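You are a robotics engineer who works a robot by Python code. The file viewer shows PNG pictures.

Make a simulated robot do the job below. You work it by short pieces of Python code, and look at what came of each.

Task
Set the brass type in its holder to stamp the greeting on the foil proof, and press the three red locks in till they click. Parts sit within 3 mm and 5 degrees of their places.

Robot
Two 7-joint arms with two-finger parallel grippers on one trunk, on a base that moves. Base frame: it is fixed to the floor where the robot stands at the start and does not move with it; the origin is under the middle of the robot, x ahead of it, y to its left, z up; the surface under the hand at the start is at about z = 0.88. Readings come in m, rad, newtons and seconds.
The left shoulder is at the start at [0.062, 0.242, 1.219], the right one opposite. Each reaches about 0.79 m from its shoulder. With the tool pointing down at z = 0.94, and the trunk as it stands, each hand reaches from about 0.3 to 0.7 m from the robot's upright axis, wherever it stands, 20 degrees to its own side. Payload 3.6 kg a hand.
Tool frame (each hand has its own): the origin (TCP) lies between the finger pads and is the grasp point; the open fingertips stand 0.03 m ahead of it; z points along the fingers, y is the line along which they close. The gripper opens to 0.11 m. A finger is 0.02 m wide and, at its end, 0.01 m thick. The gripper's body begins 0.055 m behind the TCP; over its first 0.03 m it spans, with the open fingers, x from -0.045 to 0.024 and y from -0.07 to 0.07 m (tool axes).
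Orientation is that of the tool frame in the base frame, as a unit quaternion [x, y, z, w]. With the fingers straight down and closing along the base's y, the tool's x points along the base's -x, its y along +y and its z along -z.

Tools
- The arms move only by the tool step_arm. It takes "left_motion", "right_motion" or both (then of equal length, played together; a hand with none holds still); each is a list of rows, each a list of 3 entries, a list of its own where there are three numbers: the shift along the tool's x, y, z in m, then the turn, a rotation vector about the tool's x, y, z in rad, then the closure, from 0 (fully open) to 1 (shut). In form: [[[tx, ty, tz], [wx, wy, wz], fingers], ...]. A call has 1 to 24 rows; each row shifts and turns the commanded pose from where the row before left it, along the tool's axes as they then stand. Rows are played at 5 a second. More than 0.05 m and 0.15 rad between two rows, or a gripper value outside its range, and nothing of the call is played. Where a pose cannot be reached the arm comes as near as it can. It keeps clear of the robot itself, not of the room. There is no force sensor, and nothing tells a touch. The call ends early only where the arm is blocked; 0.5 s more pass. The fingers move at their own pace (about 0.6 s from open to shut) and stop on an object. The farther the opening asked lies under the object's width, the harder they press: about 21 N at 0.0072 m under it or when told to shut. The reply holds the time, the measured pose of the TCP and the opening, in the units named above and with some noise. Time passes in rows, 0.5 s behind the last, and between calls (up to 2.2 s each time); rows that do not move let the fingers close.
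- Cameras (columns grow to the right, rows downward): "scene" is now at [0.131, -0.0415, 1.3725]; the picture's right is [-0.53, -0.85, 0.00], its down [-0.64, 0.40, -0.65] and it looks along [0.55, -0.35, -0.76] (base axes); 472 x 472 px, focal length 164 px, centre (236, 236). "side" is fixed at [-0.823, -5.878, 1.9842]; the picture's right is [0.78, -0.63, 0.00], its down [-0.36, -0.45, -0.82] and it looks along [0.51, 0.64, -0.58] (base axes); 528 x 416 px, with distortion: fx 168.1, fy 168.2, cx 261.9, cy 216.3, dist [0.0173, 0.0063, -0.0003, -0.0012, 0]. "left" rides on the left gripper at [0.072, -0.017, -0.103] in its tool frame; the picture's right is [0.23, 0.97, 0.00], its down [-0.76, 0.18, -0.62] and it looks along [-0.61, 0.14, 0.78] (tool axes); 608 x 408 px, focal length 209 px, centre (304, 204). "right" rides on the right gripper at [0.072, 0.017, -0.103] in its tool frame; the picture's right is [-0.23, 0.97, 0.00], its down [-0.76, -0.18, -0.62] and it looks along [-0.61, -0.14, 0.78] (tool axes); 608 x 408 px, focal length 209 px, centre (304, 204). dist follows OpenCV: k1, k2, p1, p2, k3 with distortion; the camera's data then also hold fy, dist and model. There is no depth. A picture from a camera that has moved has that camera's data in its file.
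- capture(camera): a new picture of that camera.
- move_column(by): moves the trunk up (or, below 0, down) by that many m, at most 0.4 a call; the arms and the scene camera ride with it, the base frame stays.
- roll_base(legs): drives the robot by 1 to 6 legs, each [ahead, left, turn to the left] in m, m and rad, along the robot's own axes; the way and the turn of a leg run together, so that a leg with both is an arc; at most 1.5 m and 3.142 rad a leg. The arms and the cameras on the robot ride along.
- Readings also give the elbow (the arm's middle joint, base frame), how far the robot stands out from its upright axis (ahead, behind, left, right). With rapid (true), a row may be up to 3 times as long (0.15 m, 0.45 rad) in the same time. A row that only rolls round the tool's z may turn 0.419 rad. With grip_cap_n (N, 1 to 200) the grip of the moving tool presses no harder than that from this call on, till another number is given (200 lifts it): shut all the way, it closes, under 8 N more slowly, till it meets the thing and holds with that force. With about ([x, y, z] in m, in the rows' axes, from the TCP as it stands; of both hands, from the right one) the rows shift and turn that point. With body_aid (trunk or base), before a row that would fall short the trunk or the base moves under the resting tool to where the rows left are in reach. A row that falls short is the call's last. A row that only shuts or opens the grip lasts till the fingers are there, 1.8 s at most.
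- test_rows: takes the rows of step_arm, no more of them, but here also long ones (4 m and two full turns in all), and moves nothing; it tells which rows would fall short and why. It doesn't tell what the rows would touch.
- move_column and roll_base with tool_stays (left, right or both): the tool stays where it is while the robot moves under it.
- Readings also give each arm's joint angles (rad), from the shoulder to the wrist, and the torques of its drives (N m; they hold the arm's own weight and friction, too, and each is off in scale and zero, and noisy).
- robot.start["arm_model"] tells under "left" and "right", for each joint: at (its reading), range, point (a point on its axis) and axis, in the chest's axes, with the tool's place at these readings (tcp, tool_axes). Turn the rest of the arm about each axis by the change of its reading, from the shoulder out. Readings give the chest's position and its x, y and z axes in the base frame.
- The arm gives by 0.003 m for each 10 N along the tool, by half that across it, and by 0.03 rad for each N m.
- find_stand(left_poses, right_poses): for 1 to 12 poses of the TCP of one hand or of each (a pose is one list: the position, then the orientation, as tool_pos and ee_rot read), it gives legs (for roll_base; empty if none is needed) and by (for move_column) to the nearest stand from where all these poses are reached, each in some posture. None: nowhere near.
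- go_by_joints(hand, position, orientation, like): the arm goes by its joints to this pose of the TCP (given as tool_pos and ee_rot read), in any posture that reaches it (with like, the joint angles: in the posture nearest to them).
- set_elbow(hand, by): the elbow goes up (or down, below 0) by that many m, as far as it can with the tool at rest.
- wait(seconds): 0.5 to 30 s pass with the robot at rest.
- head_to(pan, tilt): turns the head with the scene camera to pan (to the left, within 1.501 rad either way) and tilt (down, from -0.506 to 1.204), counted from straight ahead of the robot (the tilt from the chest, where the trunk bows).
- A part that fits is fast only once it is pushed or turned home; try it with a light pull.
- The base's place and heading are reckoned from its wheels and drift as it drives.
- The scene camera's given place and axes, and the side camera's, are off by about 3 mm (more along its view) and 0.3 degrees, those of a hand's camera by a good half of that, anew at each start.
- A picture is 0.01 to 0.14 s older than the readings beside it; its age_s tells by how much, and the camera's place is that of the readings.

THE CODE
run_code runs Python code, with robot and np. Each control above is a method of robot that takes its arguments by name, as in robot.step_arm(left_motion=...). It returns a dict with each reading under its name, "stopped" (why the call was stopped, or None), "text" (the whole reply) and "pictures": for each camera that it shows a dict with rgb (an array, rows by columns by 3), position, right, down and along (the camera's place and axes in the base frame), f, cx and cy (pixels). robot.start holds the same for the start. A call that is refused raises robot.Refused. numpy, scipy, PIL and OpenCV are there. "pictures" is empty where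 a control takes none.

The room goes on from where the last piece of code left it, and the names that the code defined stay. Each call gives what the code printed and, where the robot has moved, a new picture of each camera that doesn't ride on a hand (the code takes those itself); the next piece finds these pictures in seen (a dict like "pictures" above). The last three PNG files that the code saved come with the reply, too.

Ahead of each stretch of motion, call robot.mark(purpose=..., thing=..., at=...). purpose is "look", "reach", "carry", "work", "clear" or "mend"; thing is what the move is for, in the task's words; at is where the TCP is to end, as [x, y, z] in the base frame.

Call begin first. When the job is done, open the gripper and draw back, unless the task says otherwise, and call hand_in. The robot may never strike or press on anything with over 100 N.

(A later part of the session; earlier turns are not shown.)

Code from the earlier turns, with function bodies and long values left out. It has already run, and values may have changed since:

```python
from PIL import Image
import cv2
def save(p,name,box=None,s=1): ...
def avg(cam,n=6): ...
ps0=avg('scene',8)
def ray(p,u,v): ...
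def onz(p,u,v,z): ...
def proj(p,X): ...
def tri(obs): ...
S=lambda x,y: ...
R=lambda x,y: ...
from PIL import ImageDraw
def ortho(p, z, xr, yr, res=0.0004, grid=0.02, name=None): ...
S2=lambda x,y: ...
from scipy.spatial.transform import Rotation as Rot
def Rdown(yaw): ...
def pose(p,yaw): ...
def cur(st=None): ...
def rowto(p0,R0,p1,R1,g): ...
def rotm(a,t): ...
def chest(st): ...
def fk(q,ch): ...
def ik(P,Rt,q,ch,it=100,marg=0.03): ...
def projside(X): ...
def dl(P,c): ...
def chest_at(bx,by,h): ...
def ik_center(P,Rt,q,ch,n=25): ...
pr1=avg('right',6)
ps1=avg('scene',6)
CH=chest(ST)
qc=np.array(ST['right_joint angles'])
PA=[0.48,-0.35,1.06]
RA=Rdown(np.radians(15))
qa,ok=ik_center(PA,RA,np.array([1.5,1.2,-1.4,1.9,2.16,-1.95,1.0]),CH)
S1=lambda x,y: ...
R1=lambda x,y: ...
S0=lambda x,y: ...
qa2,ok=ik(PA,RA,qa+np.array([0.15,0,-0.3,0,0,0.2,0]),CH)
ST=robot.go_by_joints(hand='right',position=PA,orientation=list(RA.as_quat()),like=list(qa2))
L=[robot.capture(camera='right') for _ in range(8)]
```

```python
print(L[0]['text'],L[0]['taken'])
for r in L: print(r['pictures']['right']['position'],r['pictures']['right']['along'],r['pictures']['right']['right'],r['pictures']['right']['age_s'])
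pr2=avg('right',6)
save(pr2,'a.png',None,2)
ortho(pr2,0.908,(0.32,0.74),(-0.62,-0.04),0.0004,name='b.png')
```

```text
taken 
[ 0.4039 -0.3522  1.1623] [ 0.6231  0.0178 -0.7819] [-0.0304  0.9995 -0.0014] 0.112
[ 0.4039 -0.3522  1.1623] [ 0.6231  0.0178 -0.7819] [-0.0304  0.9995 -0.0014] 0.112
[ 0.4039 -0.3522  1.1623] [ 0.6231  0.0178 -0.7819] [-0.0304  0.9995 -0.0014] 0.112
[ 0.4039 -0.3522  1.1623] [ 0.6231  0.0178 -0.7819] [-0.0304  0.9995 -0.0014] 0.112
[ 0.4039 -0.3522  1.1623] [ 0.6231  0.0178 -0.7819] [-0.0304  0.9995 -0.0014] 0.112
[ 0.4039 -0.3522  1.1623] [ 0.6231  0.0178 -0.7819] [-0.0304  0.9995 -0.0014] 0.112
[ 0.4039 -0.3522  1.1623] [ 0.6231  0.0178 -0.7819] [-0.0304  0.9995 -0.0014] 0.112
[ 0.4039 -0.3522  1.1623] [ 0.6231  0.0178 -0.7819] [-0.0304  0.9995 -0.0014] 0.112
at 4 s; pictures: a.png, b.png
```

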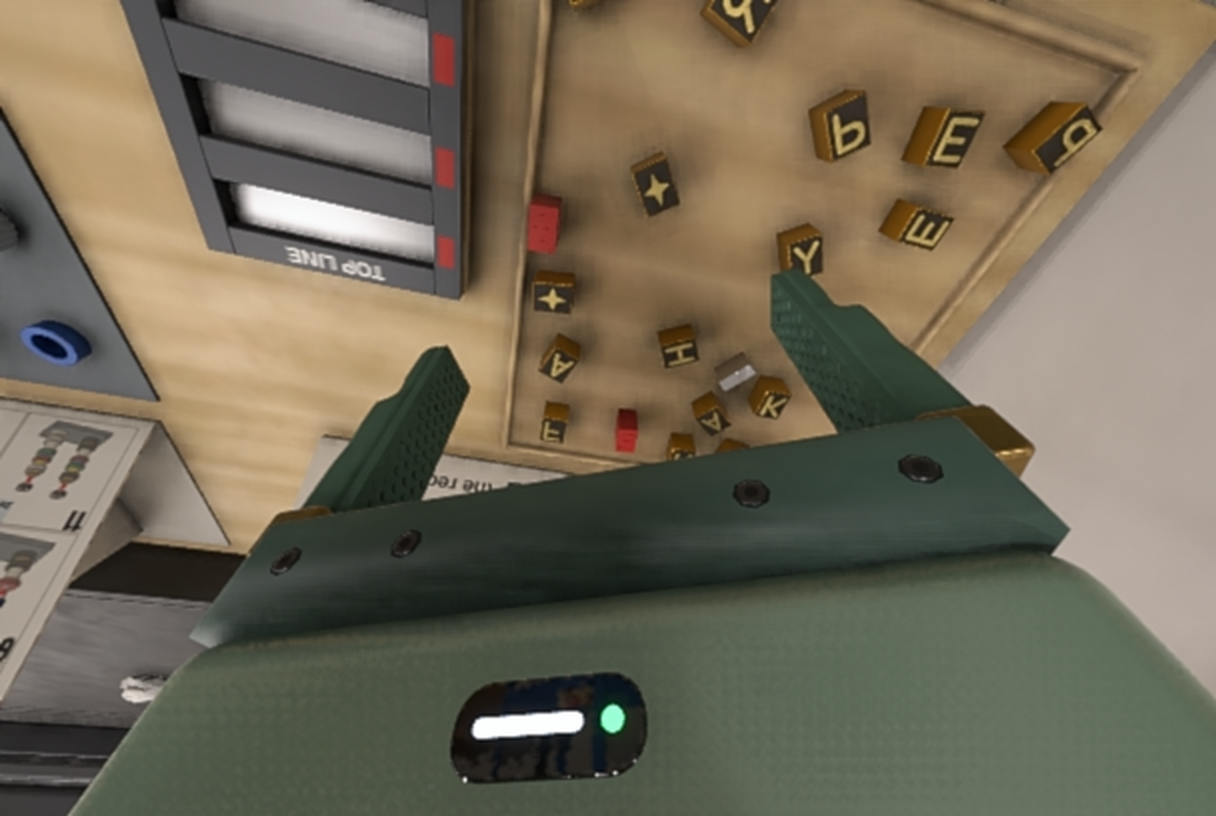

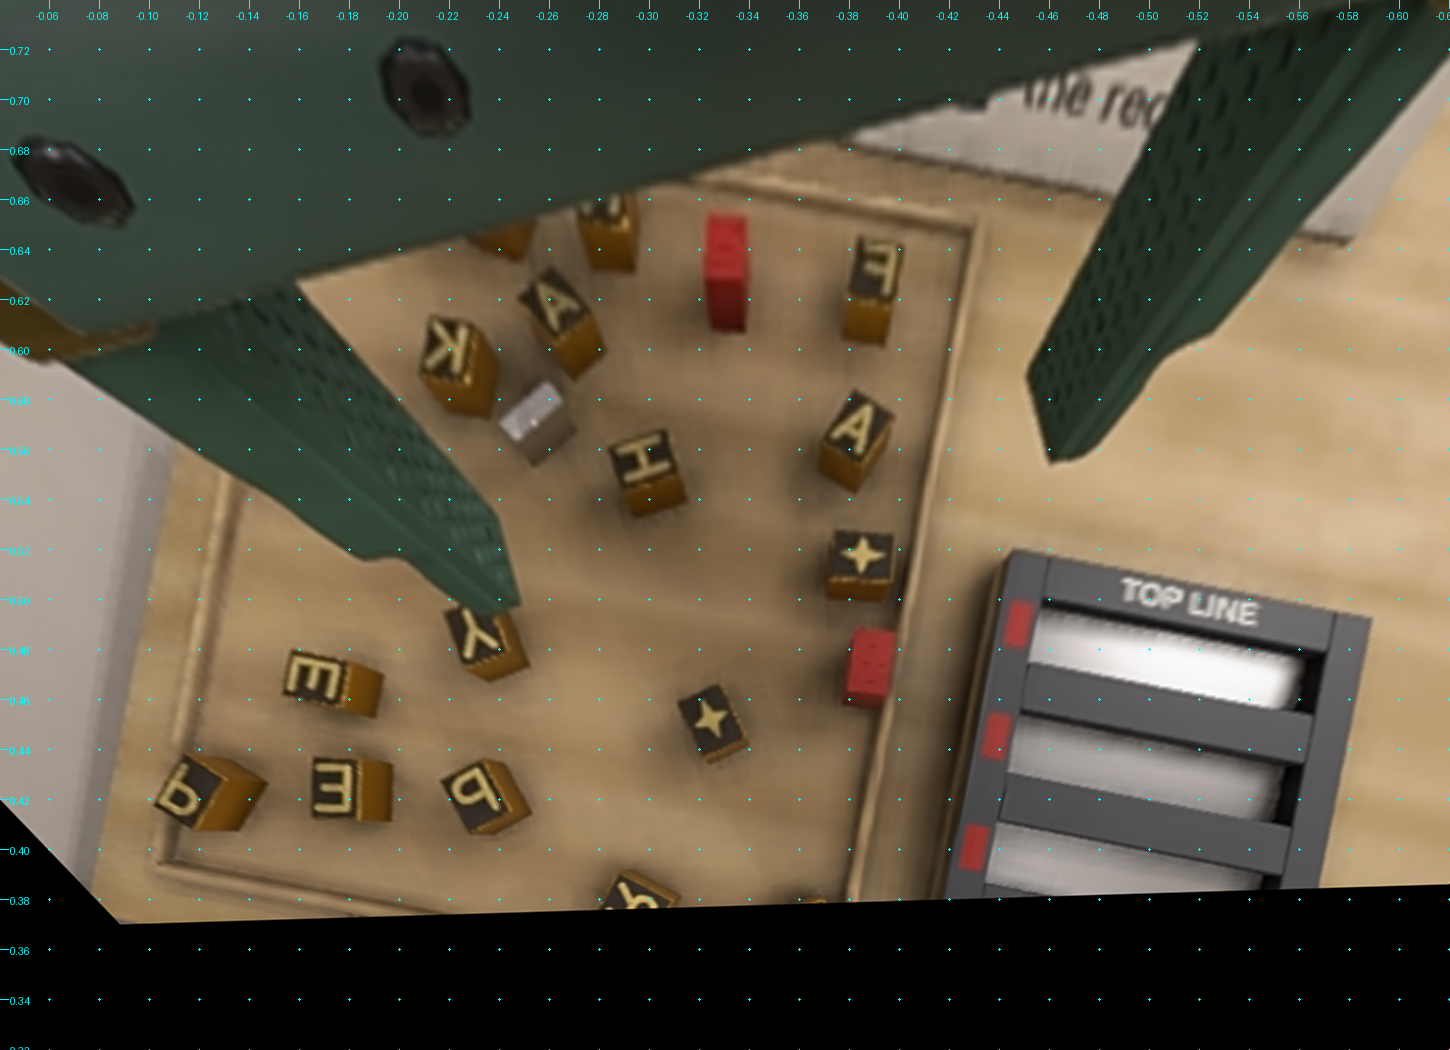

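```python
print(pr2['position'],pr2['along'],pr2['right'])
for k in range(5):
    s=robot.wait(seconds=0.5);c=robot.capture(camera='right')['pictures']['right']
    print(s['clock'],s['right_tool_pos'],s['right_ee_rot'],np.array(s['right_joint angles']),c['position'],c['along'],c['right'],np.array(s['chest position']))
ps2=avg('scene',4)
a=cv2.cvtColor(ps1['rgb'].astype(np.float32),cv2.COLOR_RGB2GRAY);b=cv2.cvtColor(ps2['rgb'].astype(np.float32),cv2.COLOR_RGB2GRAY)
for box in [(235,130,300,200),(235,200,295,275),(380,170,460,235)]:
    print(cv2.phaseCorrelate(a[box[1]:box[3],box[0]:box[2]].copy(),b[box[1]:box[3],box[0]:box[2]].copy(),cv2.createHanningWindow((box[2]-box[0],box[3]-box[1]),cv2.CV_32F)))
for p in (ps1,ps2): print(p['position'],p['along'],p['right'])
```

```text
[ 0.4039 -0.3522  1.1623] [ 0.6231  0.0178 -0.7819] [-0.0304  0.9995 -0.0014]
4.1 [0.48, -0.3509, 1.0589] [-0.13, 0.992, -0.001, 0.002] [ 1.251  1.66  -1.052  2.004  2.295 -1.991  1.07 ] [ 0.4037 -0.3523  1.1623] [ 0.623   0.0188 -0.782 ] [-0.0304  0.9995 -0.0002] [0.0416 0.0138 1.2204]
4.6 [0.48, -0.351, 1.0589] [-0.13, 0.992, -0.001, 0.002] [ 1.251  1.66  -1.052  2.004  2.295 -1.991  1.07 ] [ 0.4038 -0.3524  1.1623] [ 0.623   0.0188 -0.782 ] [-0.0303  0.9995 -0.    ] [0.0417 0.0138 1.2204]
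5.1 [0.48, -0.351, 1.0589] [-0.13, 0.992, -0.001, 0.002] [ 1.251  1.66  -1.052  2.004  2.295 -1.991  1.07 ] [ 0.4038 -0.3524  1.1623] [ 0.623   0.0188 -0.782 ] [-0.0303  0.9995 -0.    ] [0.0417 0.0138 1.2204]
5.6 [0.48, -0.3509, 1.0589] [-0.13, 0.992, -0.001, 0.002] [ 1.251  1.66  -1.052  2.004  2.295 -1.991  1.07 ] [ 0.4038 -0.3523  1.1623] [ 0.623   0.0189 -0.782 ] [-0.0303  0.9995  0.0001] [0.0417 0.0138 1.2204]
6.1 [0.48, -0.3509, 1.0589] [-0.13, 0.992, -0.001, 0.002] [ 1.251  1.66  -1.052  2.004  2.295 -1.991  1.07 ] [ 0.4038 -0.3523  1.1623] [ 0.623   0.0189 -0.782 ] [-0.0304  0.9995  0.0001] [0.0417 0.0138 1.2204]
((1.0810848561082196, -0.19269327681494985), 0.9295355940674558)
((1.0570320934055424, 0.4344896243428593), 1.0064807798597548)
((2.3231944367660375, 0.23552000015055086), 0.8791033355726137)
[0.1373 0.0022 1.3725] [ 0.6328 -0.1586 -0.7579] [-0.2424 -0.9702  0.0007]
[0.1381 0.0016 1.3706] [ 0.6327 -0.1584 -0.7581] [-0.2427 -0.9701  0.0001]
at 6 s; pictures: scene, side
```

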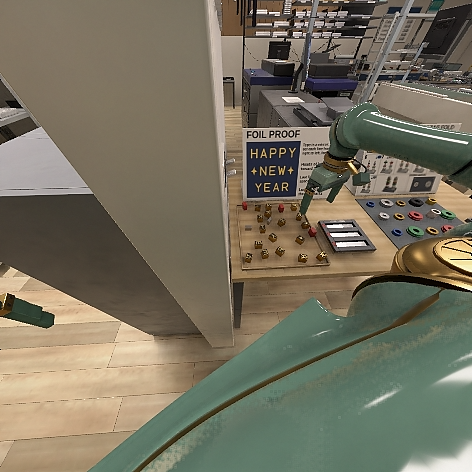

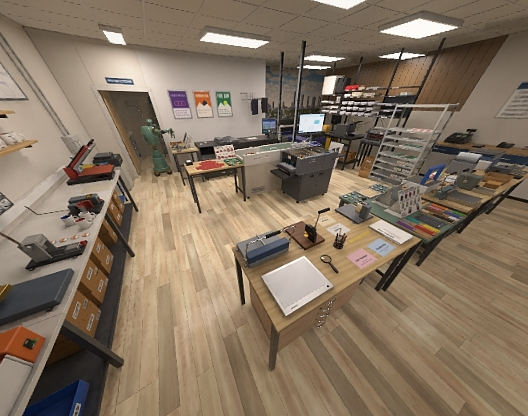

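```python
pr2=avg('right',10)
def crop(p,box,s,name=None,rot=False):
    im=Image.fromarray(np.clip(np.array(p['rgb']),0,255).astype(np.uint8)).crop(box)
    im=im.resize((int(im.width*s),int(im.height*s)),Image.BICUBIC)
    if name: im.save(name)
    return im
crop(pr2,(50,0,250,160),7,'a.png');crop(pr2,(250,65,410,235),7,'b.png');crop(pr2,(385,30,565,140),8,'c.png')
```

```text
at 6 s; pictures: a.png, b.png, c.png
```

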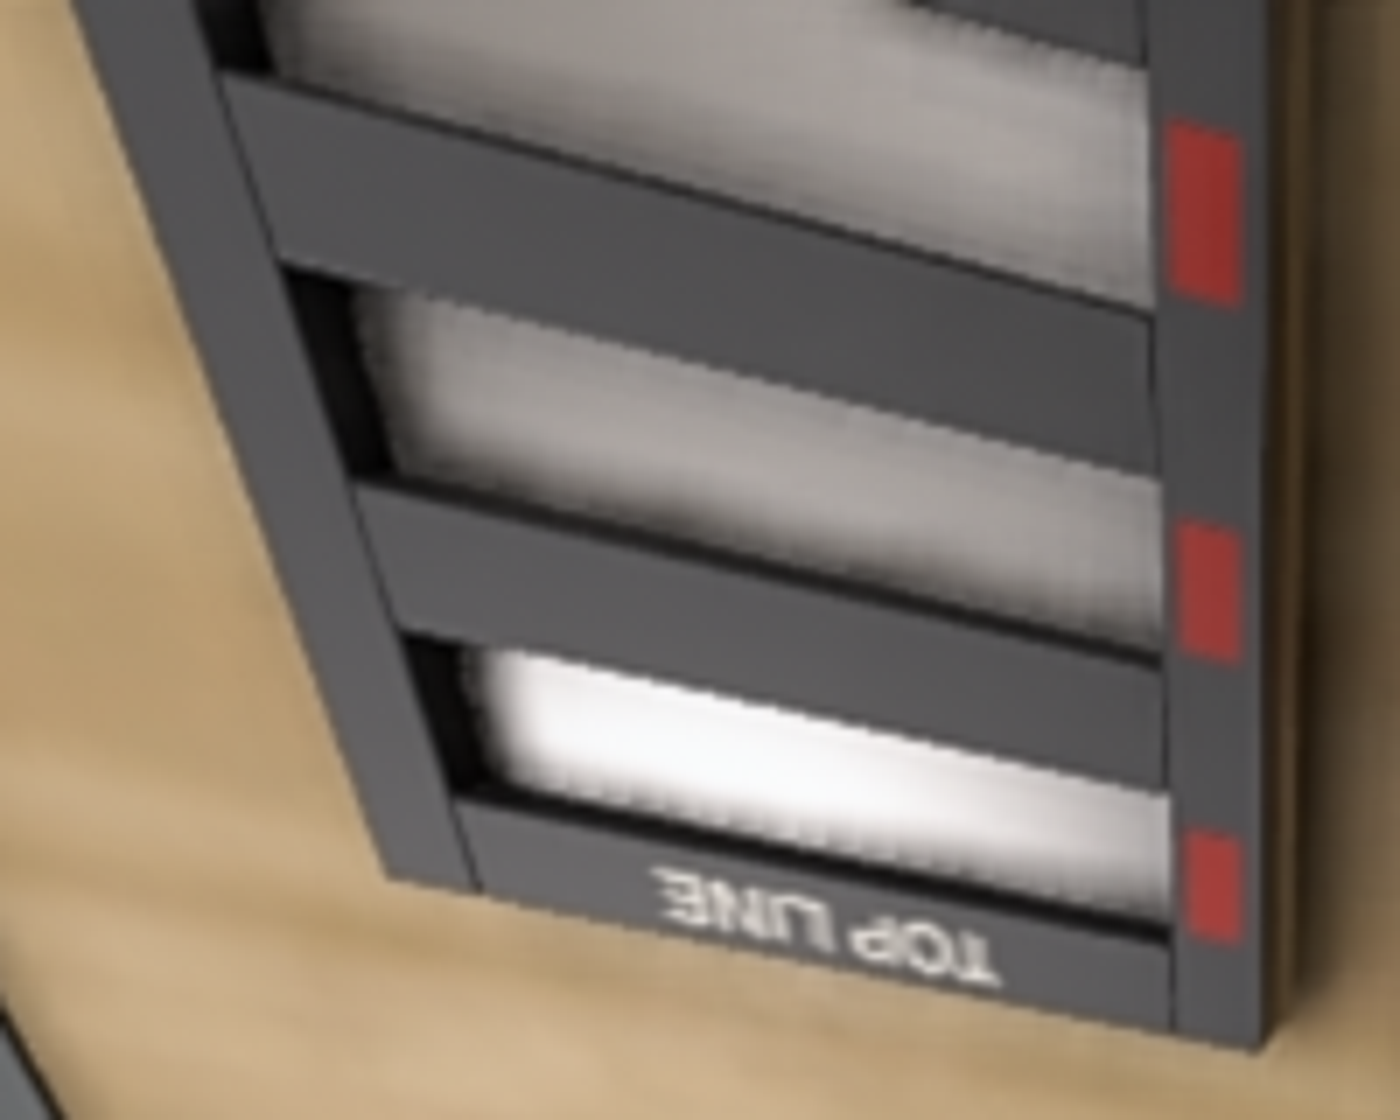

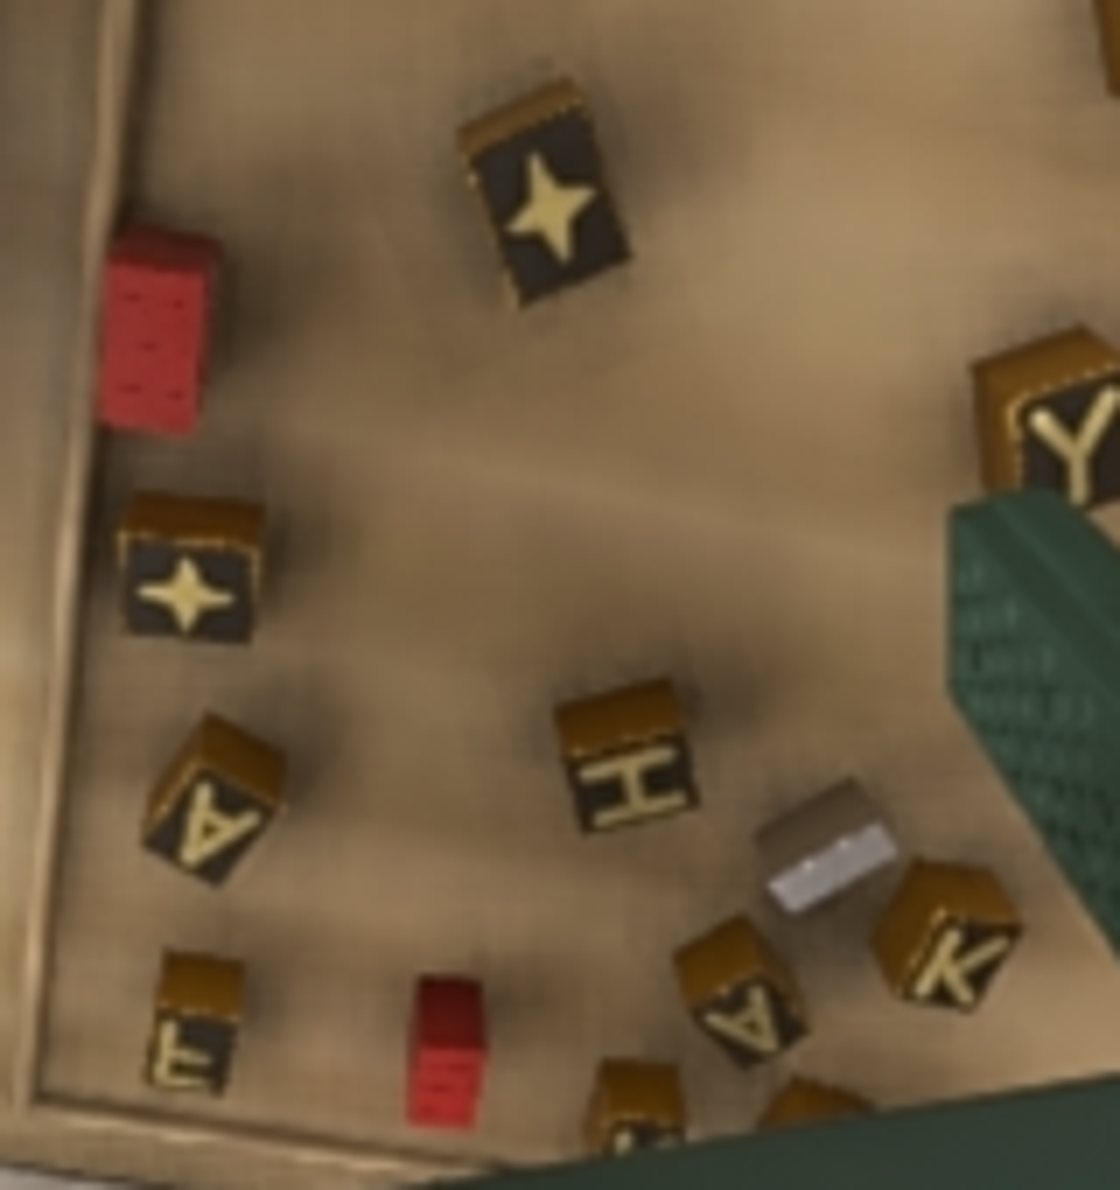

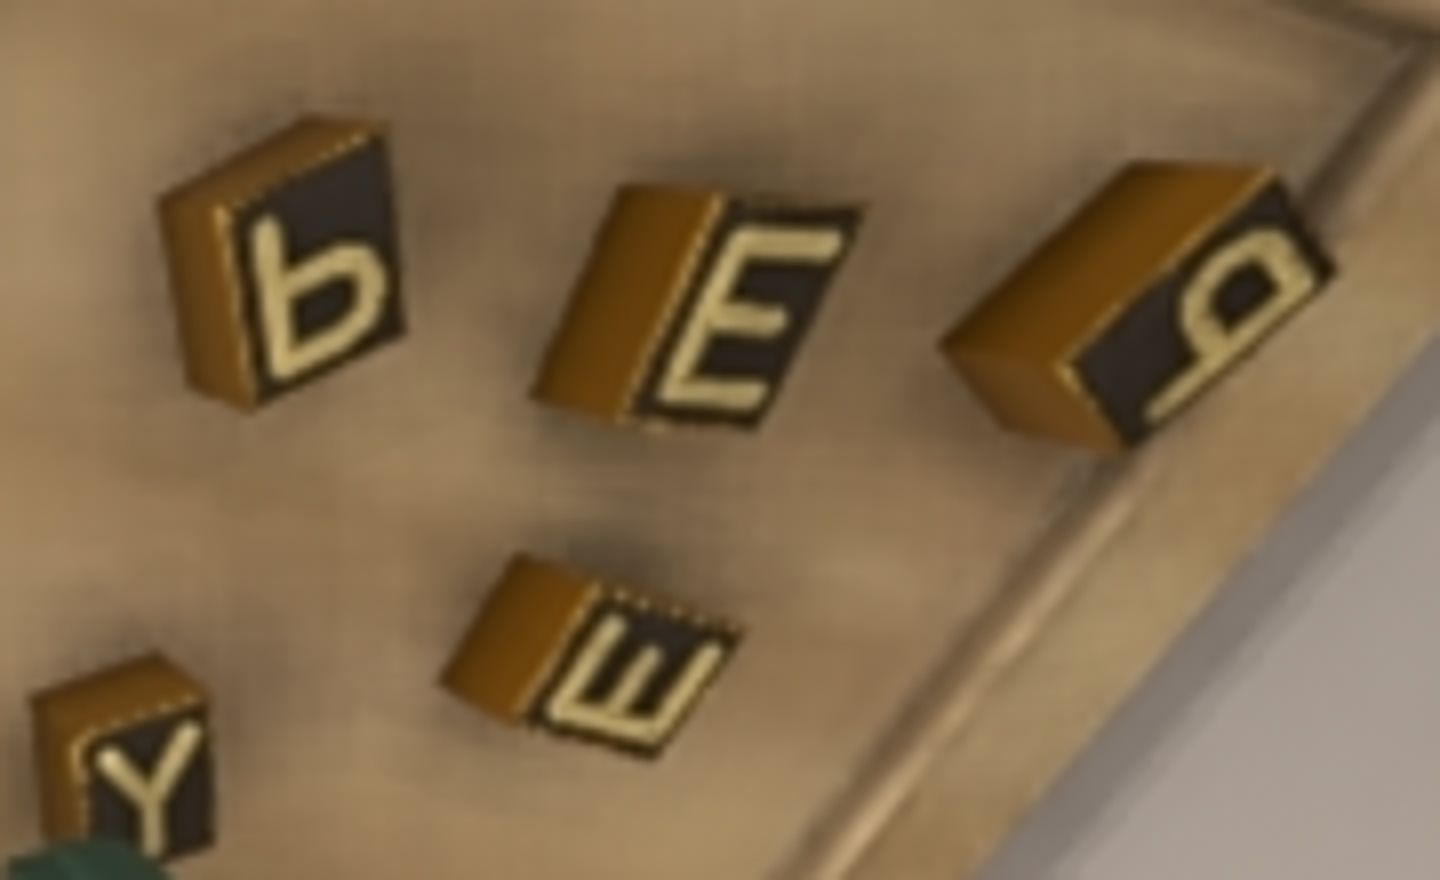

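```python
from scipy.spatial.transform import Slerp
CP=np.array(PA,float);CR=RA;CG=0.0   # commanded pose
LOG=[]
def clos(w): return float(np.clip(1-w/0.11,0,1))
def rows_from(poses):
    p,R=CP.copy(),CR;rows=[]
    for P,Rn,g in poses:
        rows.append([[float(x) for x in R.inv().apply(np.array(P)-p)],[float(x) for x in (R.inv()*Rn).as_rotvec()],float(g)]);p,R=np.array(P,float),Rn
    return rows
def line(P,Rn,g,step=0.04,rstep=0.14,frm=None,nmin=1):
    p0,R0=frm if frm else (CP,CR);P=np.array(P,float)
    rv=(R0.inv()*Rn).as_rotvec()
    n=max(nmin,int(np.ceil(np.linalg.norm(P-p0)/step-1e-9)),int(np.ceil(np.linalg.norm(rv)/rstep-1e-9)))
    return [(p0+(P-p0)*k/n,R0*Rot.from_rotvec(rv*k/n),g) for k in range(1,n+1)]
def play(poses,quiet=False,**kw):
    global CP,CR,CG,ST
    assert len(poses)<=24,len(poses)
    ST=robot.step_arm(right_motion=rows_from(poses),**kw)
    CP,CR,CG=np.array(poses[-1][0],float),poses[-1][1],poses[-1][2]
    p,R=cur()
    if not quiet or ST['stopped']: print('t',ST['clock'],'stop',ST['stopped'],'cmd',CP,'err mm',np.round((p-CP)*1e3,1),'rot',np.round((R*CR.inv()).as_rotvec(),3),'w',ST['right_grip_width'],'q',np.round(ST['right_joint angles'],2))
    return ST
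def shot(n=6):
    p=avg('right',n);p['st']={k:v for k,v in ST.items() if k!='pictures'};p['cmd']=(CP.copy(),CR);LOG.append(p);return p
ST=s;pr2['st']={k:v for k,v in s.items() if k!='pictures'};pr2['cmd']=(CP.copy(),CR);LOG.append(pr2)
P=[0.556,-0.297,0.975]
robot.mark(purpose='reach',thing='brass type H',at=P)
play(line(P,RA,clos(0.040),0.035))
print(ST['pictures'].keys())
pr3=shot(8);print(pr3['position'],pr3['along'])
save(pr3,'a.png',None,2);crop(pr3,(220,90,420,270),6,'b.png')
```

```text
t 7.4 stop None cmd [ 0.556 -0.297  0.975] err mm [ 0.2 -2.  -0.1] rot [-0.001  0.006 -0.005] w 0.0407 q [ 1.16  1.32 -1.1   1.73  2.04 -1.88  1.04]
dict_keys([])
[ 0.483  -0.3016  1.079 ] [ 0.619   0.0187 -0.7852]
at 7 s; pictures: scene, side, a.png, b.png
```

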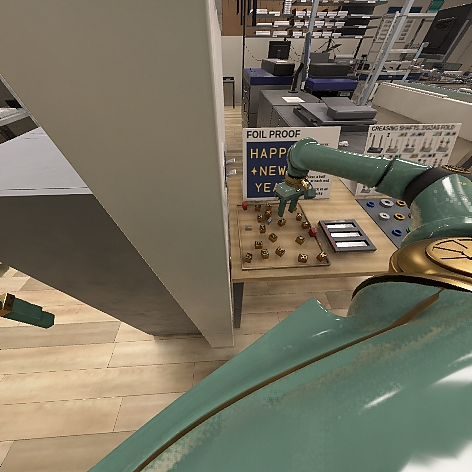

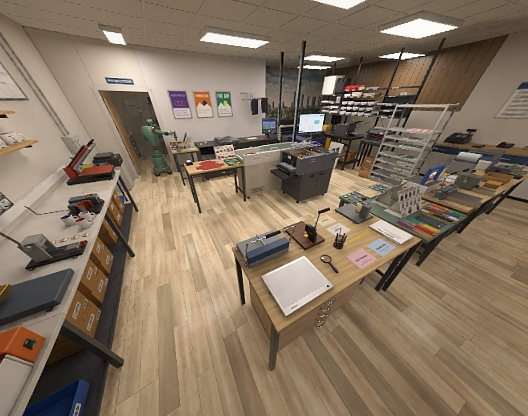

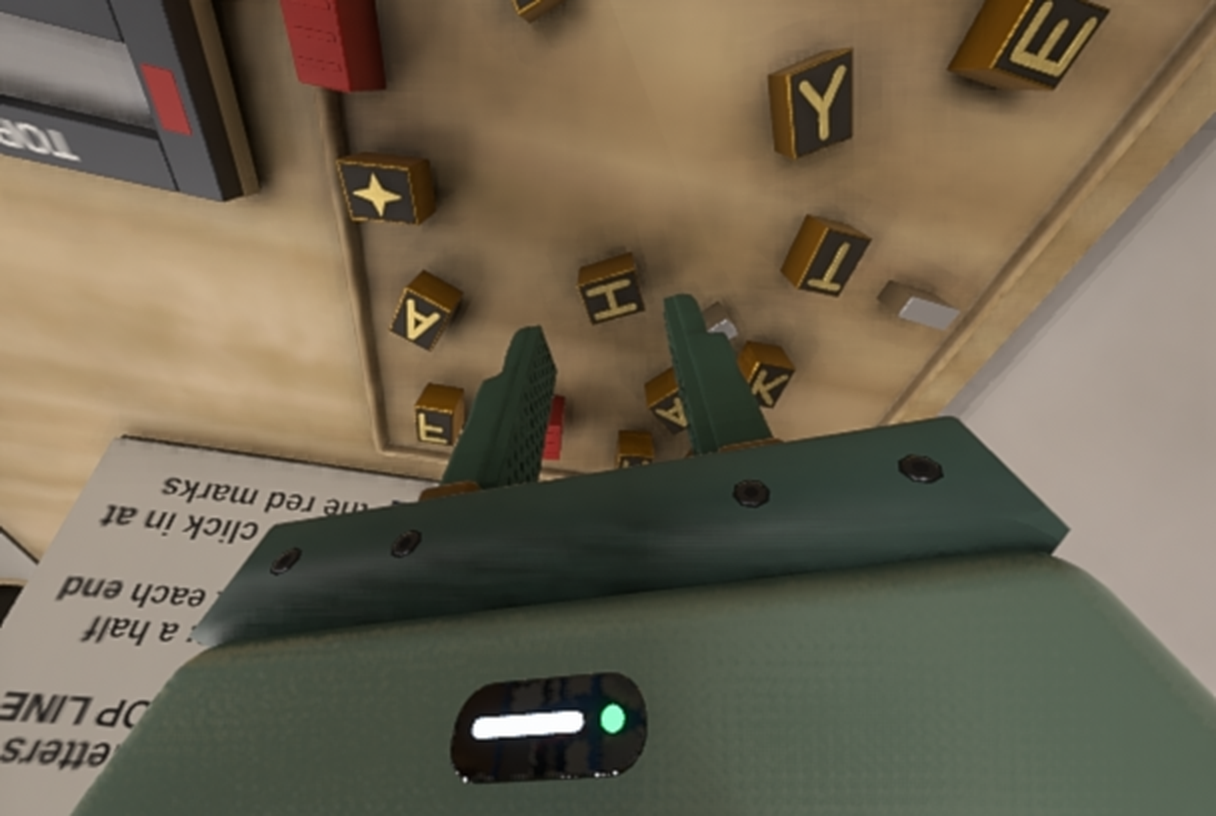

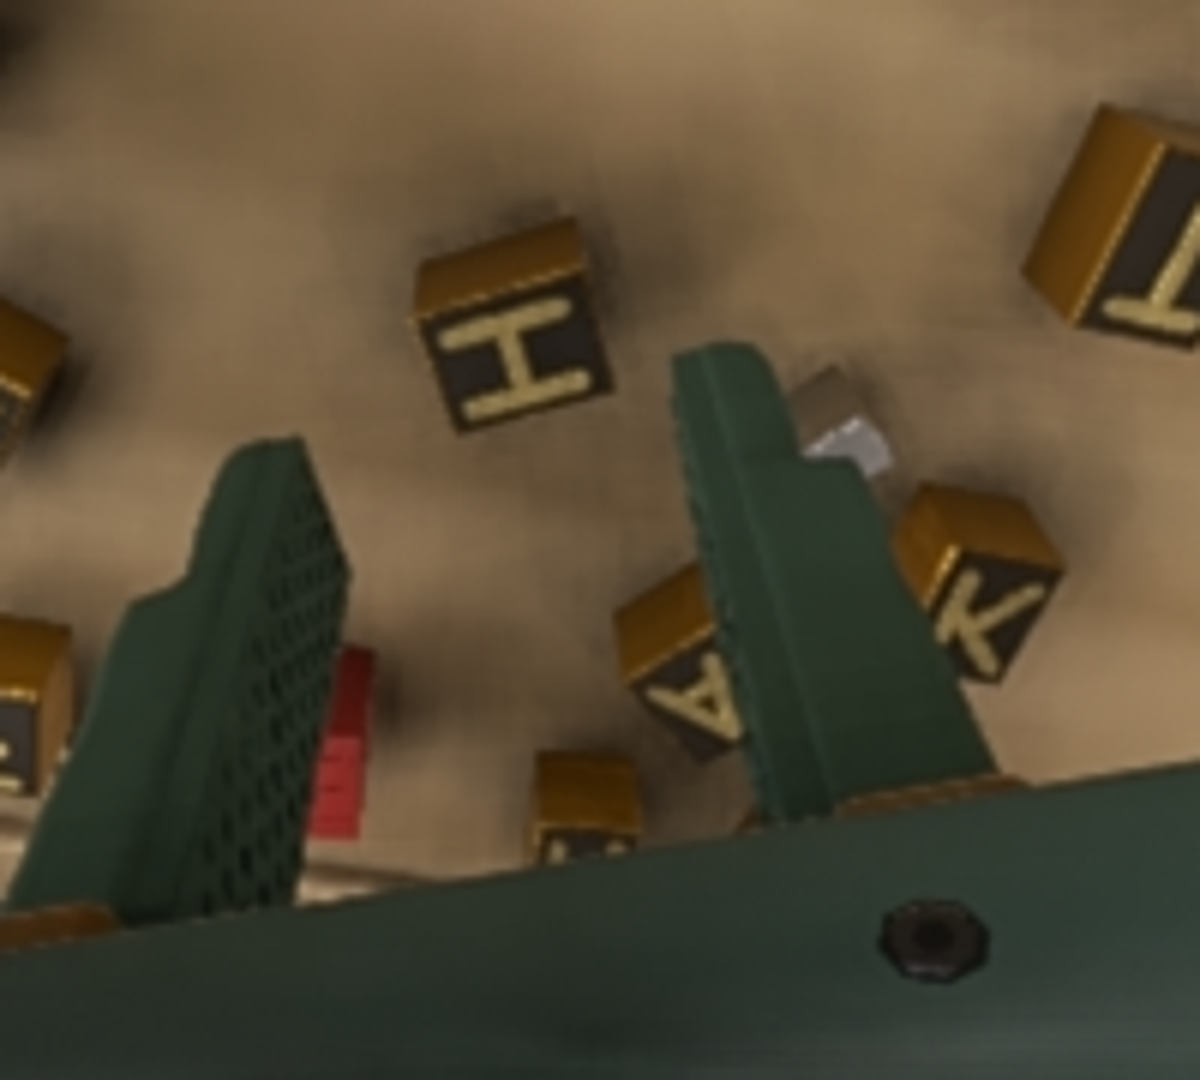

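```python
from scipy.optimize import least_squares
from scipy.ndimage import map_coordinates
def camR(p):
    M=np.stack([p['right'],p['down'],p['along']],1);u,_,vt=np.linalg.svd(M);return u@vt
def withpose(p,Rm,t):
    q=dict(p);q['position']=np.array(t);q['right'],q['down'],q['along']=Rm[:,0],Rm[:,1],Rm[:,2];return q
def pert(p,d):
    return withpose(p,Rot.from_rotvec(d[3:6]).as_matrix()@camR(p),p['position']+d[:3])
def samp(p,uv):
    im=p['rgb'];return np.stack([map_coordinates(im[...,c],[uv[...,1]-0.5,uv[...,0]-0.5],order=3,mode='nearest',prefilter=False) for c in range(3)],-1)
def edge_meas(p,A,B,nseg=2,rad=2.0,w=None,trim=0.15,minlen=3,ming=4):
    # returns list of (t, measured px point, normal, strength); w: colour weights with sign along the normal's + side
    a,b=proj(p,np.array([A,B]));Ln=np.linalg.norm(b-a)
    if Ln<minlen: return []
    n=np.array([-(b-a)[1],(b-a)[0]])/Ln;out=[]
    offs=np.arange(-rad-0.5,rad+0.51,0.1)
    ed=np.linspace(trim,1-trim,nseg+1)
    for k in range(nseg):
        ts=np.linspace(ed[k],ed[k+1],max(4,int(Ln*(ed[k+1]-ed[k])*1.5)))
        c=proj(p,np.array(A)+np.outer(ts,np.array(B)-A))
        if c[:,0].min()<3 or c[:,0].max()>605 or c[:,1].min()<3 or c[:,1].max()>405: continue
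        prof=samp(p,c[:,None,:]+offs[None,:,None]*n).mean(0)
        g=(prof[10:]-prof[:-10]);o=offs[5:-5]
        s=np.linalg.norm(g,axis=1) if w is None else g@np.array(w)
        i=int(np.argmax(s))
        if i==0 or i==len(s)-1 or s[i]<ming: continue
        dd=0.5*(s[i-1]-s[i+1])/(s[i-1]-2*s[i]+s[i+1])
        out.append((ts.mean(),proj(p,np.array(A)+ts.mean()*(np.array(B)-A))+n*(o[i]+0.1*dd),n,s[i]))
    return out
def rect(x,y,th,L,W,z):
    e=np.array([np.cos(th),np.sin(th),0]);f=np.array([-np.sin(th),np.cos(th),0]);c=np.array([x,y,z])
    return np.array([c+e*L/2-f*W/2,c+e*L/2+f*W/2,c-e*L/2+f*W/2,c-e*L/2-f*W/2])  # CCW from above
def drawov(p,segs,box,s,name=None,col=(0,255,0)):
    im=crop(p,box,s);d=ImageDraw.Draw(im)
    for A,B in segs:
        uv=(proj(p,np.array([A,B]))-box[:2])*s;d.line([tuple(x) for x in uv],fill=col)
    if name: im.save(name)
    return im
def loop(c): return [(c[i],c[(i+1)%len(c)]) for i in range(len(c))]
# manual correspondences first
B2=lambda x,y:(pr2,250+x/7,65+y/7)
C2=lambda x,y:(pr2,385+x/8,30+y/8)
A2=lambda x,y:(pr2,50+x/7,y/7)
B3=lambda x,y:(pr3,220+x/6,90+y/6)
F3=lambda x,y:(pr3,x/2,y/2)
for n,a,b in [('H top fl',B2(700,808),B3(615,390)),('H top fr',B2(586,833),B3(460,434)),('H top nr',B2(562,757),B3(413,320)),('H top nl',B2(683,731),B3(583,266)),('H bot nr',B2(555,708),B3(418,262)),('H bot nl',B2(671,679),B3(576,216)),
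  ('holder FL',A2(1259,1052),F3(222,200)),('red',A2(1238,948),F3(192,136)),('red2',A2(1187,828),F3(139,64)),('holder FL low',A2(1280,1035),F3(244,194)),('holder FL lower',A2(1302,1008),F3(260,187)),('lock top',B2(195,435),F3(346,92)),('lock top2',B2(100,424),F3(300,88)),('E top',C2(655,760),F3(1056,89)),('E bot',C2(440,684),F3(950,69)),('half top',B2(898,852),B3(892,462)),('half bot',B2(850,778),B3(835,366))]:
    print(n,tri([a,b]))
for p in LOG:
    t,R=cur(p['st']);print('cam in tool',R.inv().apply(p['position']-t),(R.inv().as_matrix()@camR(p)).T.ravel())
```

```text
H top fl (array([ 0.5614, -0.2826,  0.9091]), [array([-0.4 ,  0.37]), array([ 0.59, -0.64])])
H top fr (array([ 0.5687, -0.305 ,  0.9089]), [array([-0.44,  0.65]), array([ 0.64, -1.09])])
H top nr (array([ 0.5521, -0.3117,  0.9071]), [array([-0.54,  0.68]), array([ 0.81, -1.18])])
H top nl (array([ 0.5437, -0.2886,  0.9088]), [array([-0.27,  0.19]), array([ 0.39, -0.36])])
H bot nr (array([ 0.5497, -0.3118,  0.891 ]), [array([-0.52,  0.58]), array([ 0.76, -0.99])])
H bot nl (array([ 0.5431, -0.2884,  0.8889]), [array([-0.53,  0.4 ]), array([ 0.78, -0.71])])
holder FL (array([ 0.5227, -0.4459,  0.9058]), [array([-0.3 ,  0.72]), array([ 0.41, -1.29])])
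red (array([ 0.5027, -0.4457,  0.9056]), [array([-0.22,  0.44]), array([ 0.29, -0.83])])
red2 (array([ 0.4829, -0.4507,  0.9056]), [array([-0.5 ,  1.03]), array([ 0.7 , -2.04])])
holder FL low (array([ 0.5229, -0.4443,  0.8963]), [array([-0.16,  0.33]), array([ 0.21, -0.59])])
holder FL lower (array([ 0.5213, -0.4421,  0.8886]), [array([-0.34,  0.74]), array([ 0.46, -1.28])])
lock top (array([ 0.4875, -0.3811,  0.9171]), [array([-0.84,  1.19]), array([ 1.28, -2.48])])
lock top2 (array([ 0.4872, -0.3972,  0.9135]), [array([-0.67,  1.04]), array([ 1.  , -2.12])])
E top (array([ 0.4814, -0.1512,  0.9026]), [array([-0.11, -0.05]), array([0.16, 0.05])])
E bot (array([ 0.4766, -0.1764,  0.8825]), [array([-0.34, -0.07]), array([0.59, 0.03])])
half top (array([ 0.5768, -0.2359,  0.8997]), [array([-0.66,  0.26]), array([ 0.98, -0.47])])
half bot (array([ 0.5684, -0.2437,  0.8831]), [array([-0.37,  0.15]), array([ 0.53, -0.27])])
cam in tool [ 0.0736  0.018  -0.1037] [-0.2282  0.9736 -0.0016 -0.7636 -0.1801 -0.62   -0.604  -0.1402  0.7846]
cam in tool [ 0.0721  0.0161 -0.1037] [-0.2247  0.9744 -0.0007 -0.7614 -0.176  -0.624  -0.6081 -0.1397  0.7815]
at 7 s; pictures: none, as the robot has not moved
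```

```python
def shift(p,q,box):
    a=cv2.cvtColor(p['rgb'].astype(np.float32),cv2.COLOR_RGB2GRAY)[box[1]:box[3],box[0]:box[2]].copy();b=cv2.cvtColor(q['rgb'].astype(np.float32),cv2.COLOR_RGB2GRAY)[box[1]:box[3],box[0]:box[2]].copy()
    M=np.eye(2,3,dtype=np.float32);cv2.findTransformECC(a,b,M,cv2.MOTION_TRANSLATION,(3,50,1e-6));return M[:,2]
q1=avg('right',6);print(shift(pr3,q1,(280,115,328,170)),q1['position'],q1['along'])
ST=robot.wait(seconds=0.5);q2=shot(8);print(shift(pr3,q2,(280,115,328,170)),shift(pr3,q2,(150,60,240,180)),q2['position'],q2['along'],ST['right_tool_pos'],ST['right_ee_rot'],ST['right_grip_width'])
for p in LOG:
    st=p['st'];f=fk(np.array(st['right_joint angles']),chest(st));t,R=cur(st)
    print(f[0]-t,Rot.from_matrix(f[1]@R.as_matrix().T).as_rotvec(),t-p['cmd'][0],(R*p['cmd'][1].inv()).as_rotvec())
```

```text
[ 0.0032 -0.0012] [ 0.483  -0.3016  1.079 ] [ 0.619   0.0187 -0.7852]
[-0.5602 -0.0177] [-0.4618  0.016 ] [ 0.4824 -0.3002  1.0797] [ 0.6203  0.0198 -0.7841] [0.5562, -0.2984, 0.9756] [-0.13, 0.992, 0.001, 0.0] 0.0407
[0.     0.0015 0.0019] [ 0.0015  0.0025 -0.0005] [ 0.     -0.0009 -0.0011] [-0.0015 -0.0042 -0.0012]
[0.0009 0.0008 0.0014] [ 0.001  -0.0014  0.002 ] [ 0.0002 -0.002  -0.0001] [-0.0008  0.0059 -0.0052]
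[0.0007 0.0011 0.0013] [-0.0011  0.0012 -0.0008] [ 0.0002 -0.0014  0.0006] [ 0.002   0.0003 -0.0012]
at 8 s; pictures: scene, side
```

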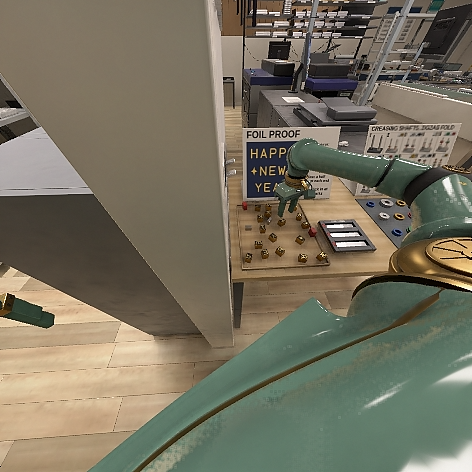

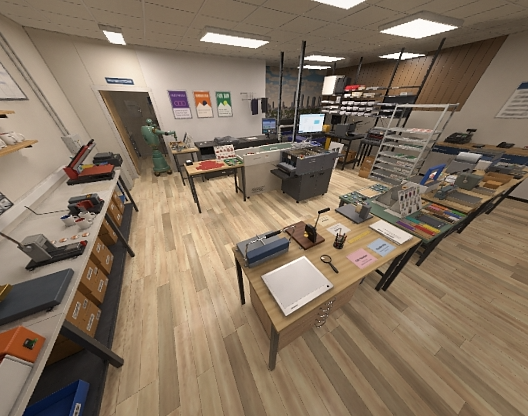

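```python
pr3=q2;LOG=[pr2,pr3]
# initial poses from the rectified picture (x, y, direction of the letter's head in deg)
d2r=np.radians
INIT={'H':(0.556,-0.297,105),'A1':(0.570,-0.386,-32),'A2':(0.618,-0.261,32),'P1':(0.423,-0.116,148),'P2':(0.422,-0.230,32),'Y1':(0.487,-0.230,205),'Y2':(0.667,-0.229,60),
 'S1':(0.518,-0.386,88),'S2':(0.452,-0.324,25),'N':(0.663,-0.282,0),'E1':(0.469,-0.165,80),'E2':(0.425,-0.174,0),'W':(0.369,-0.362,108),'R':(0.379,-0.295,248),'F':(0.633,-0.391,-8),'K':(0.601,-0.220,-15),'T':(0.538,-0.208,-10)}
TY={k:np.array([v[0],v[1],d2r(v[2])]) for k,v in INIT.items()}
DIM=dict(L=0.025,W=0.020,zt=0.906,zb=0.886)
def type_segs(x,L,W,zt):
    return loop(rect(x[0],x[1],x[2],L,W,zt))
segs=sum([type_segs(x,0.025,0.020,0.906) for x in TY.values()],[])
drawov(pr2,segs,(240,0,570,240),4.5,'a.png');drawov(pr3,segs,(160,0,570,240),3.6,'b.png');drawov(pr1,segs,(265,10,455,215),6,'c.png')
```

```text
at 8 s; pictures: a.png, b.png, c.png
```

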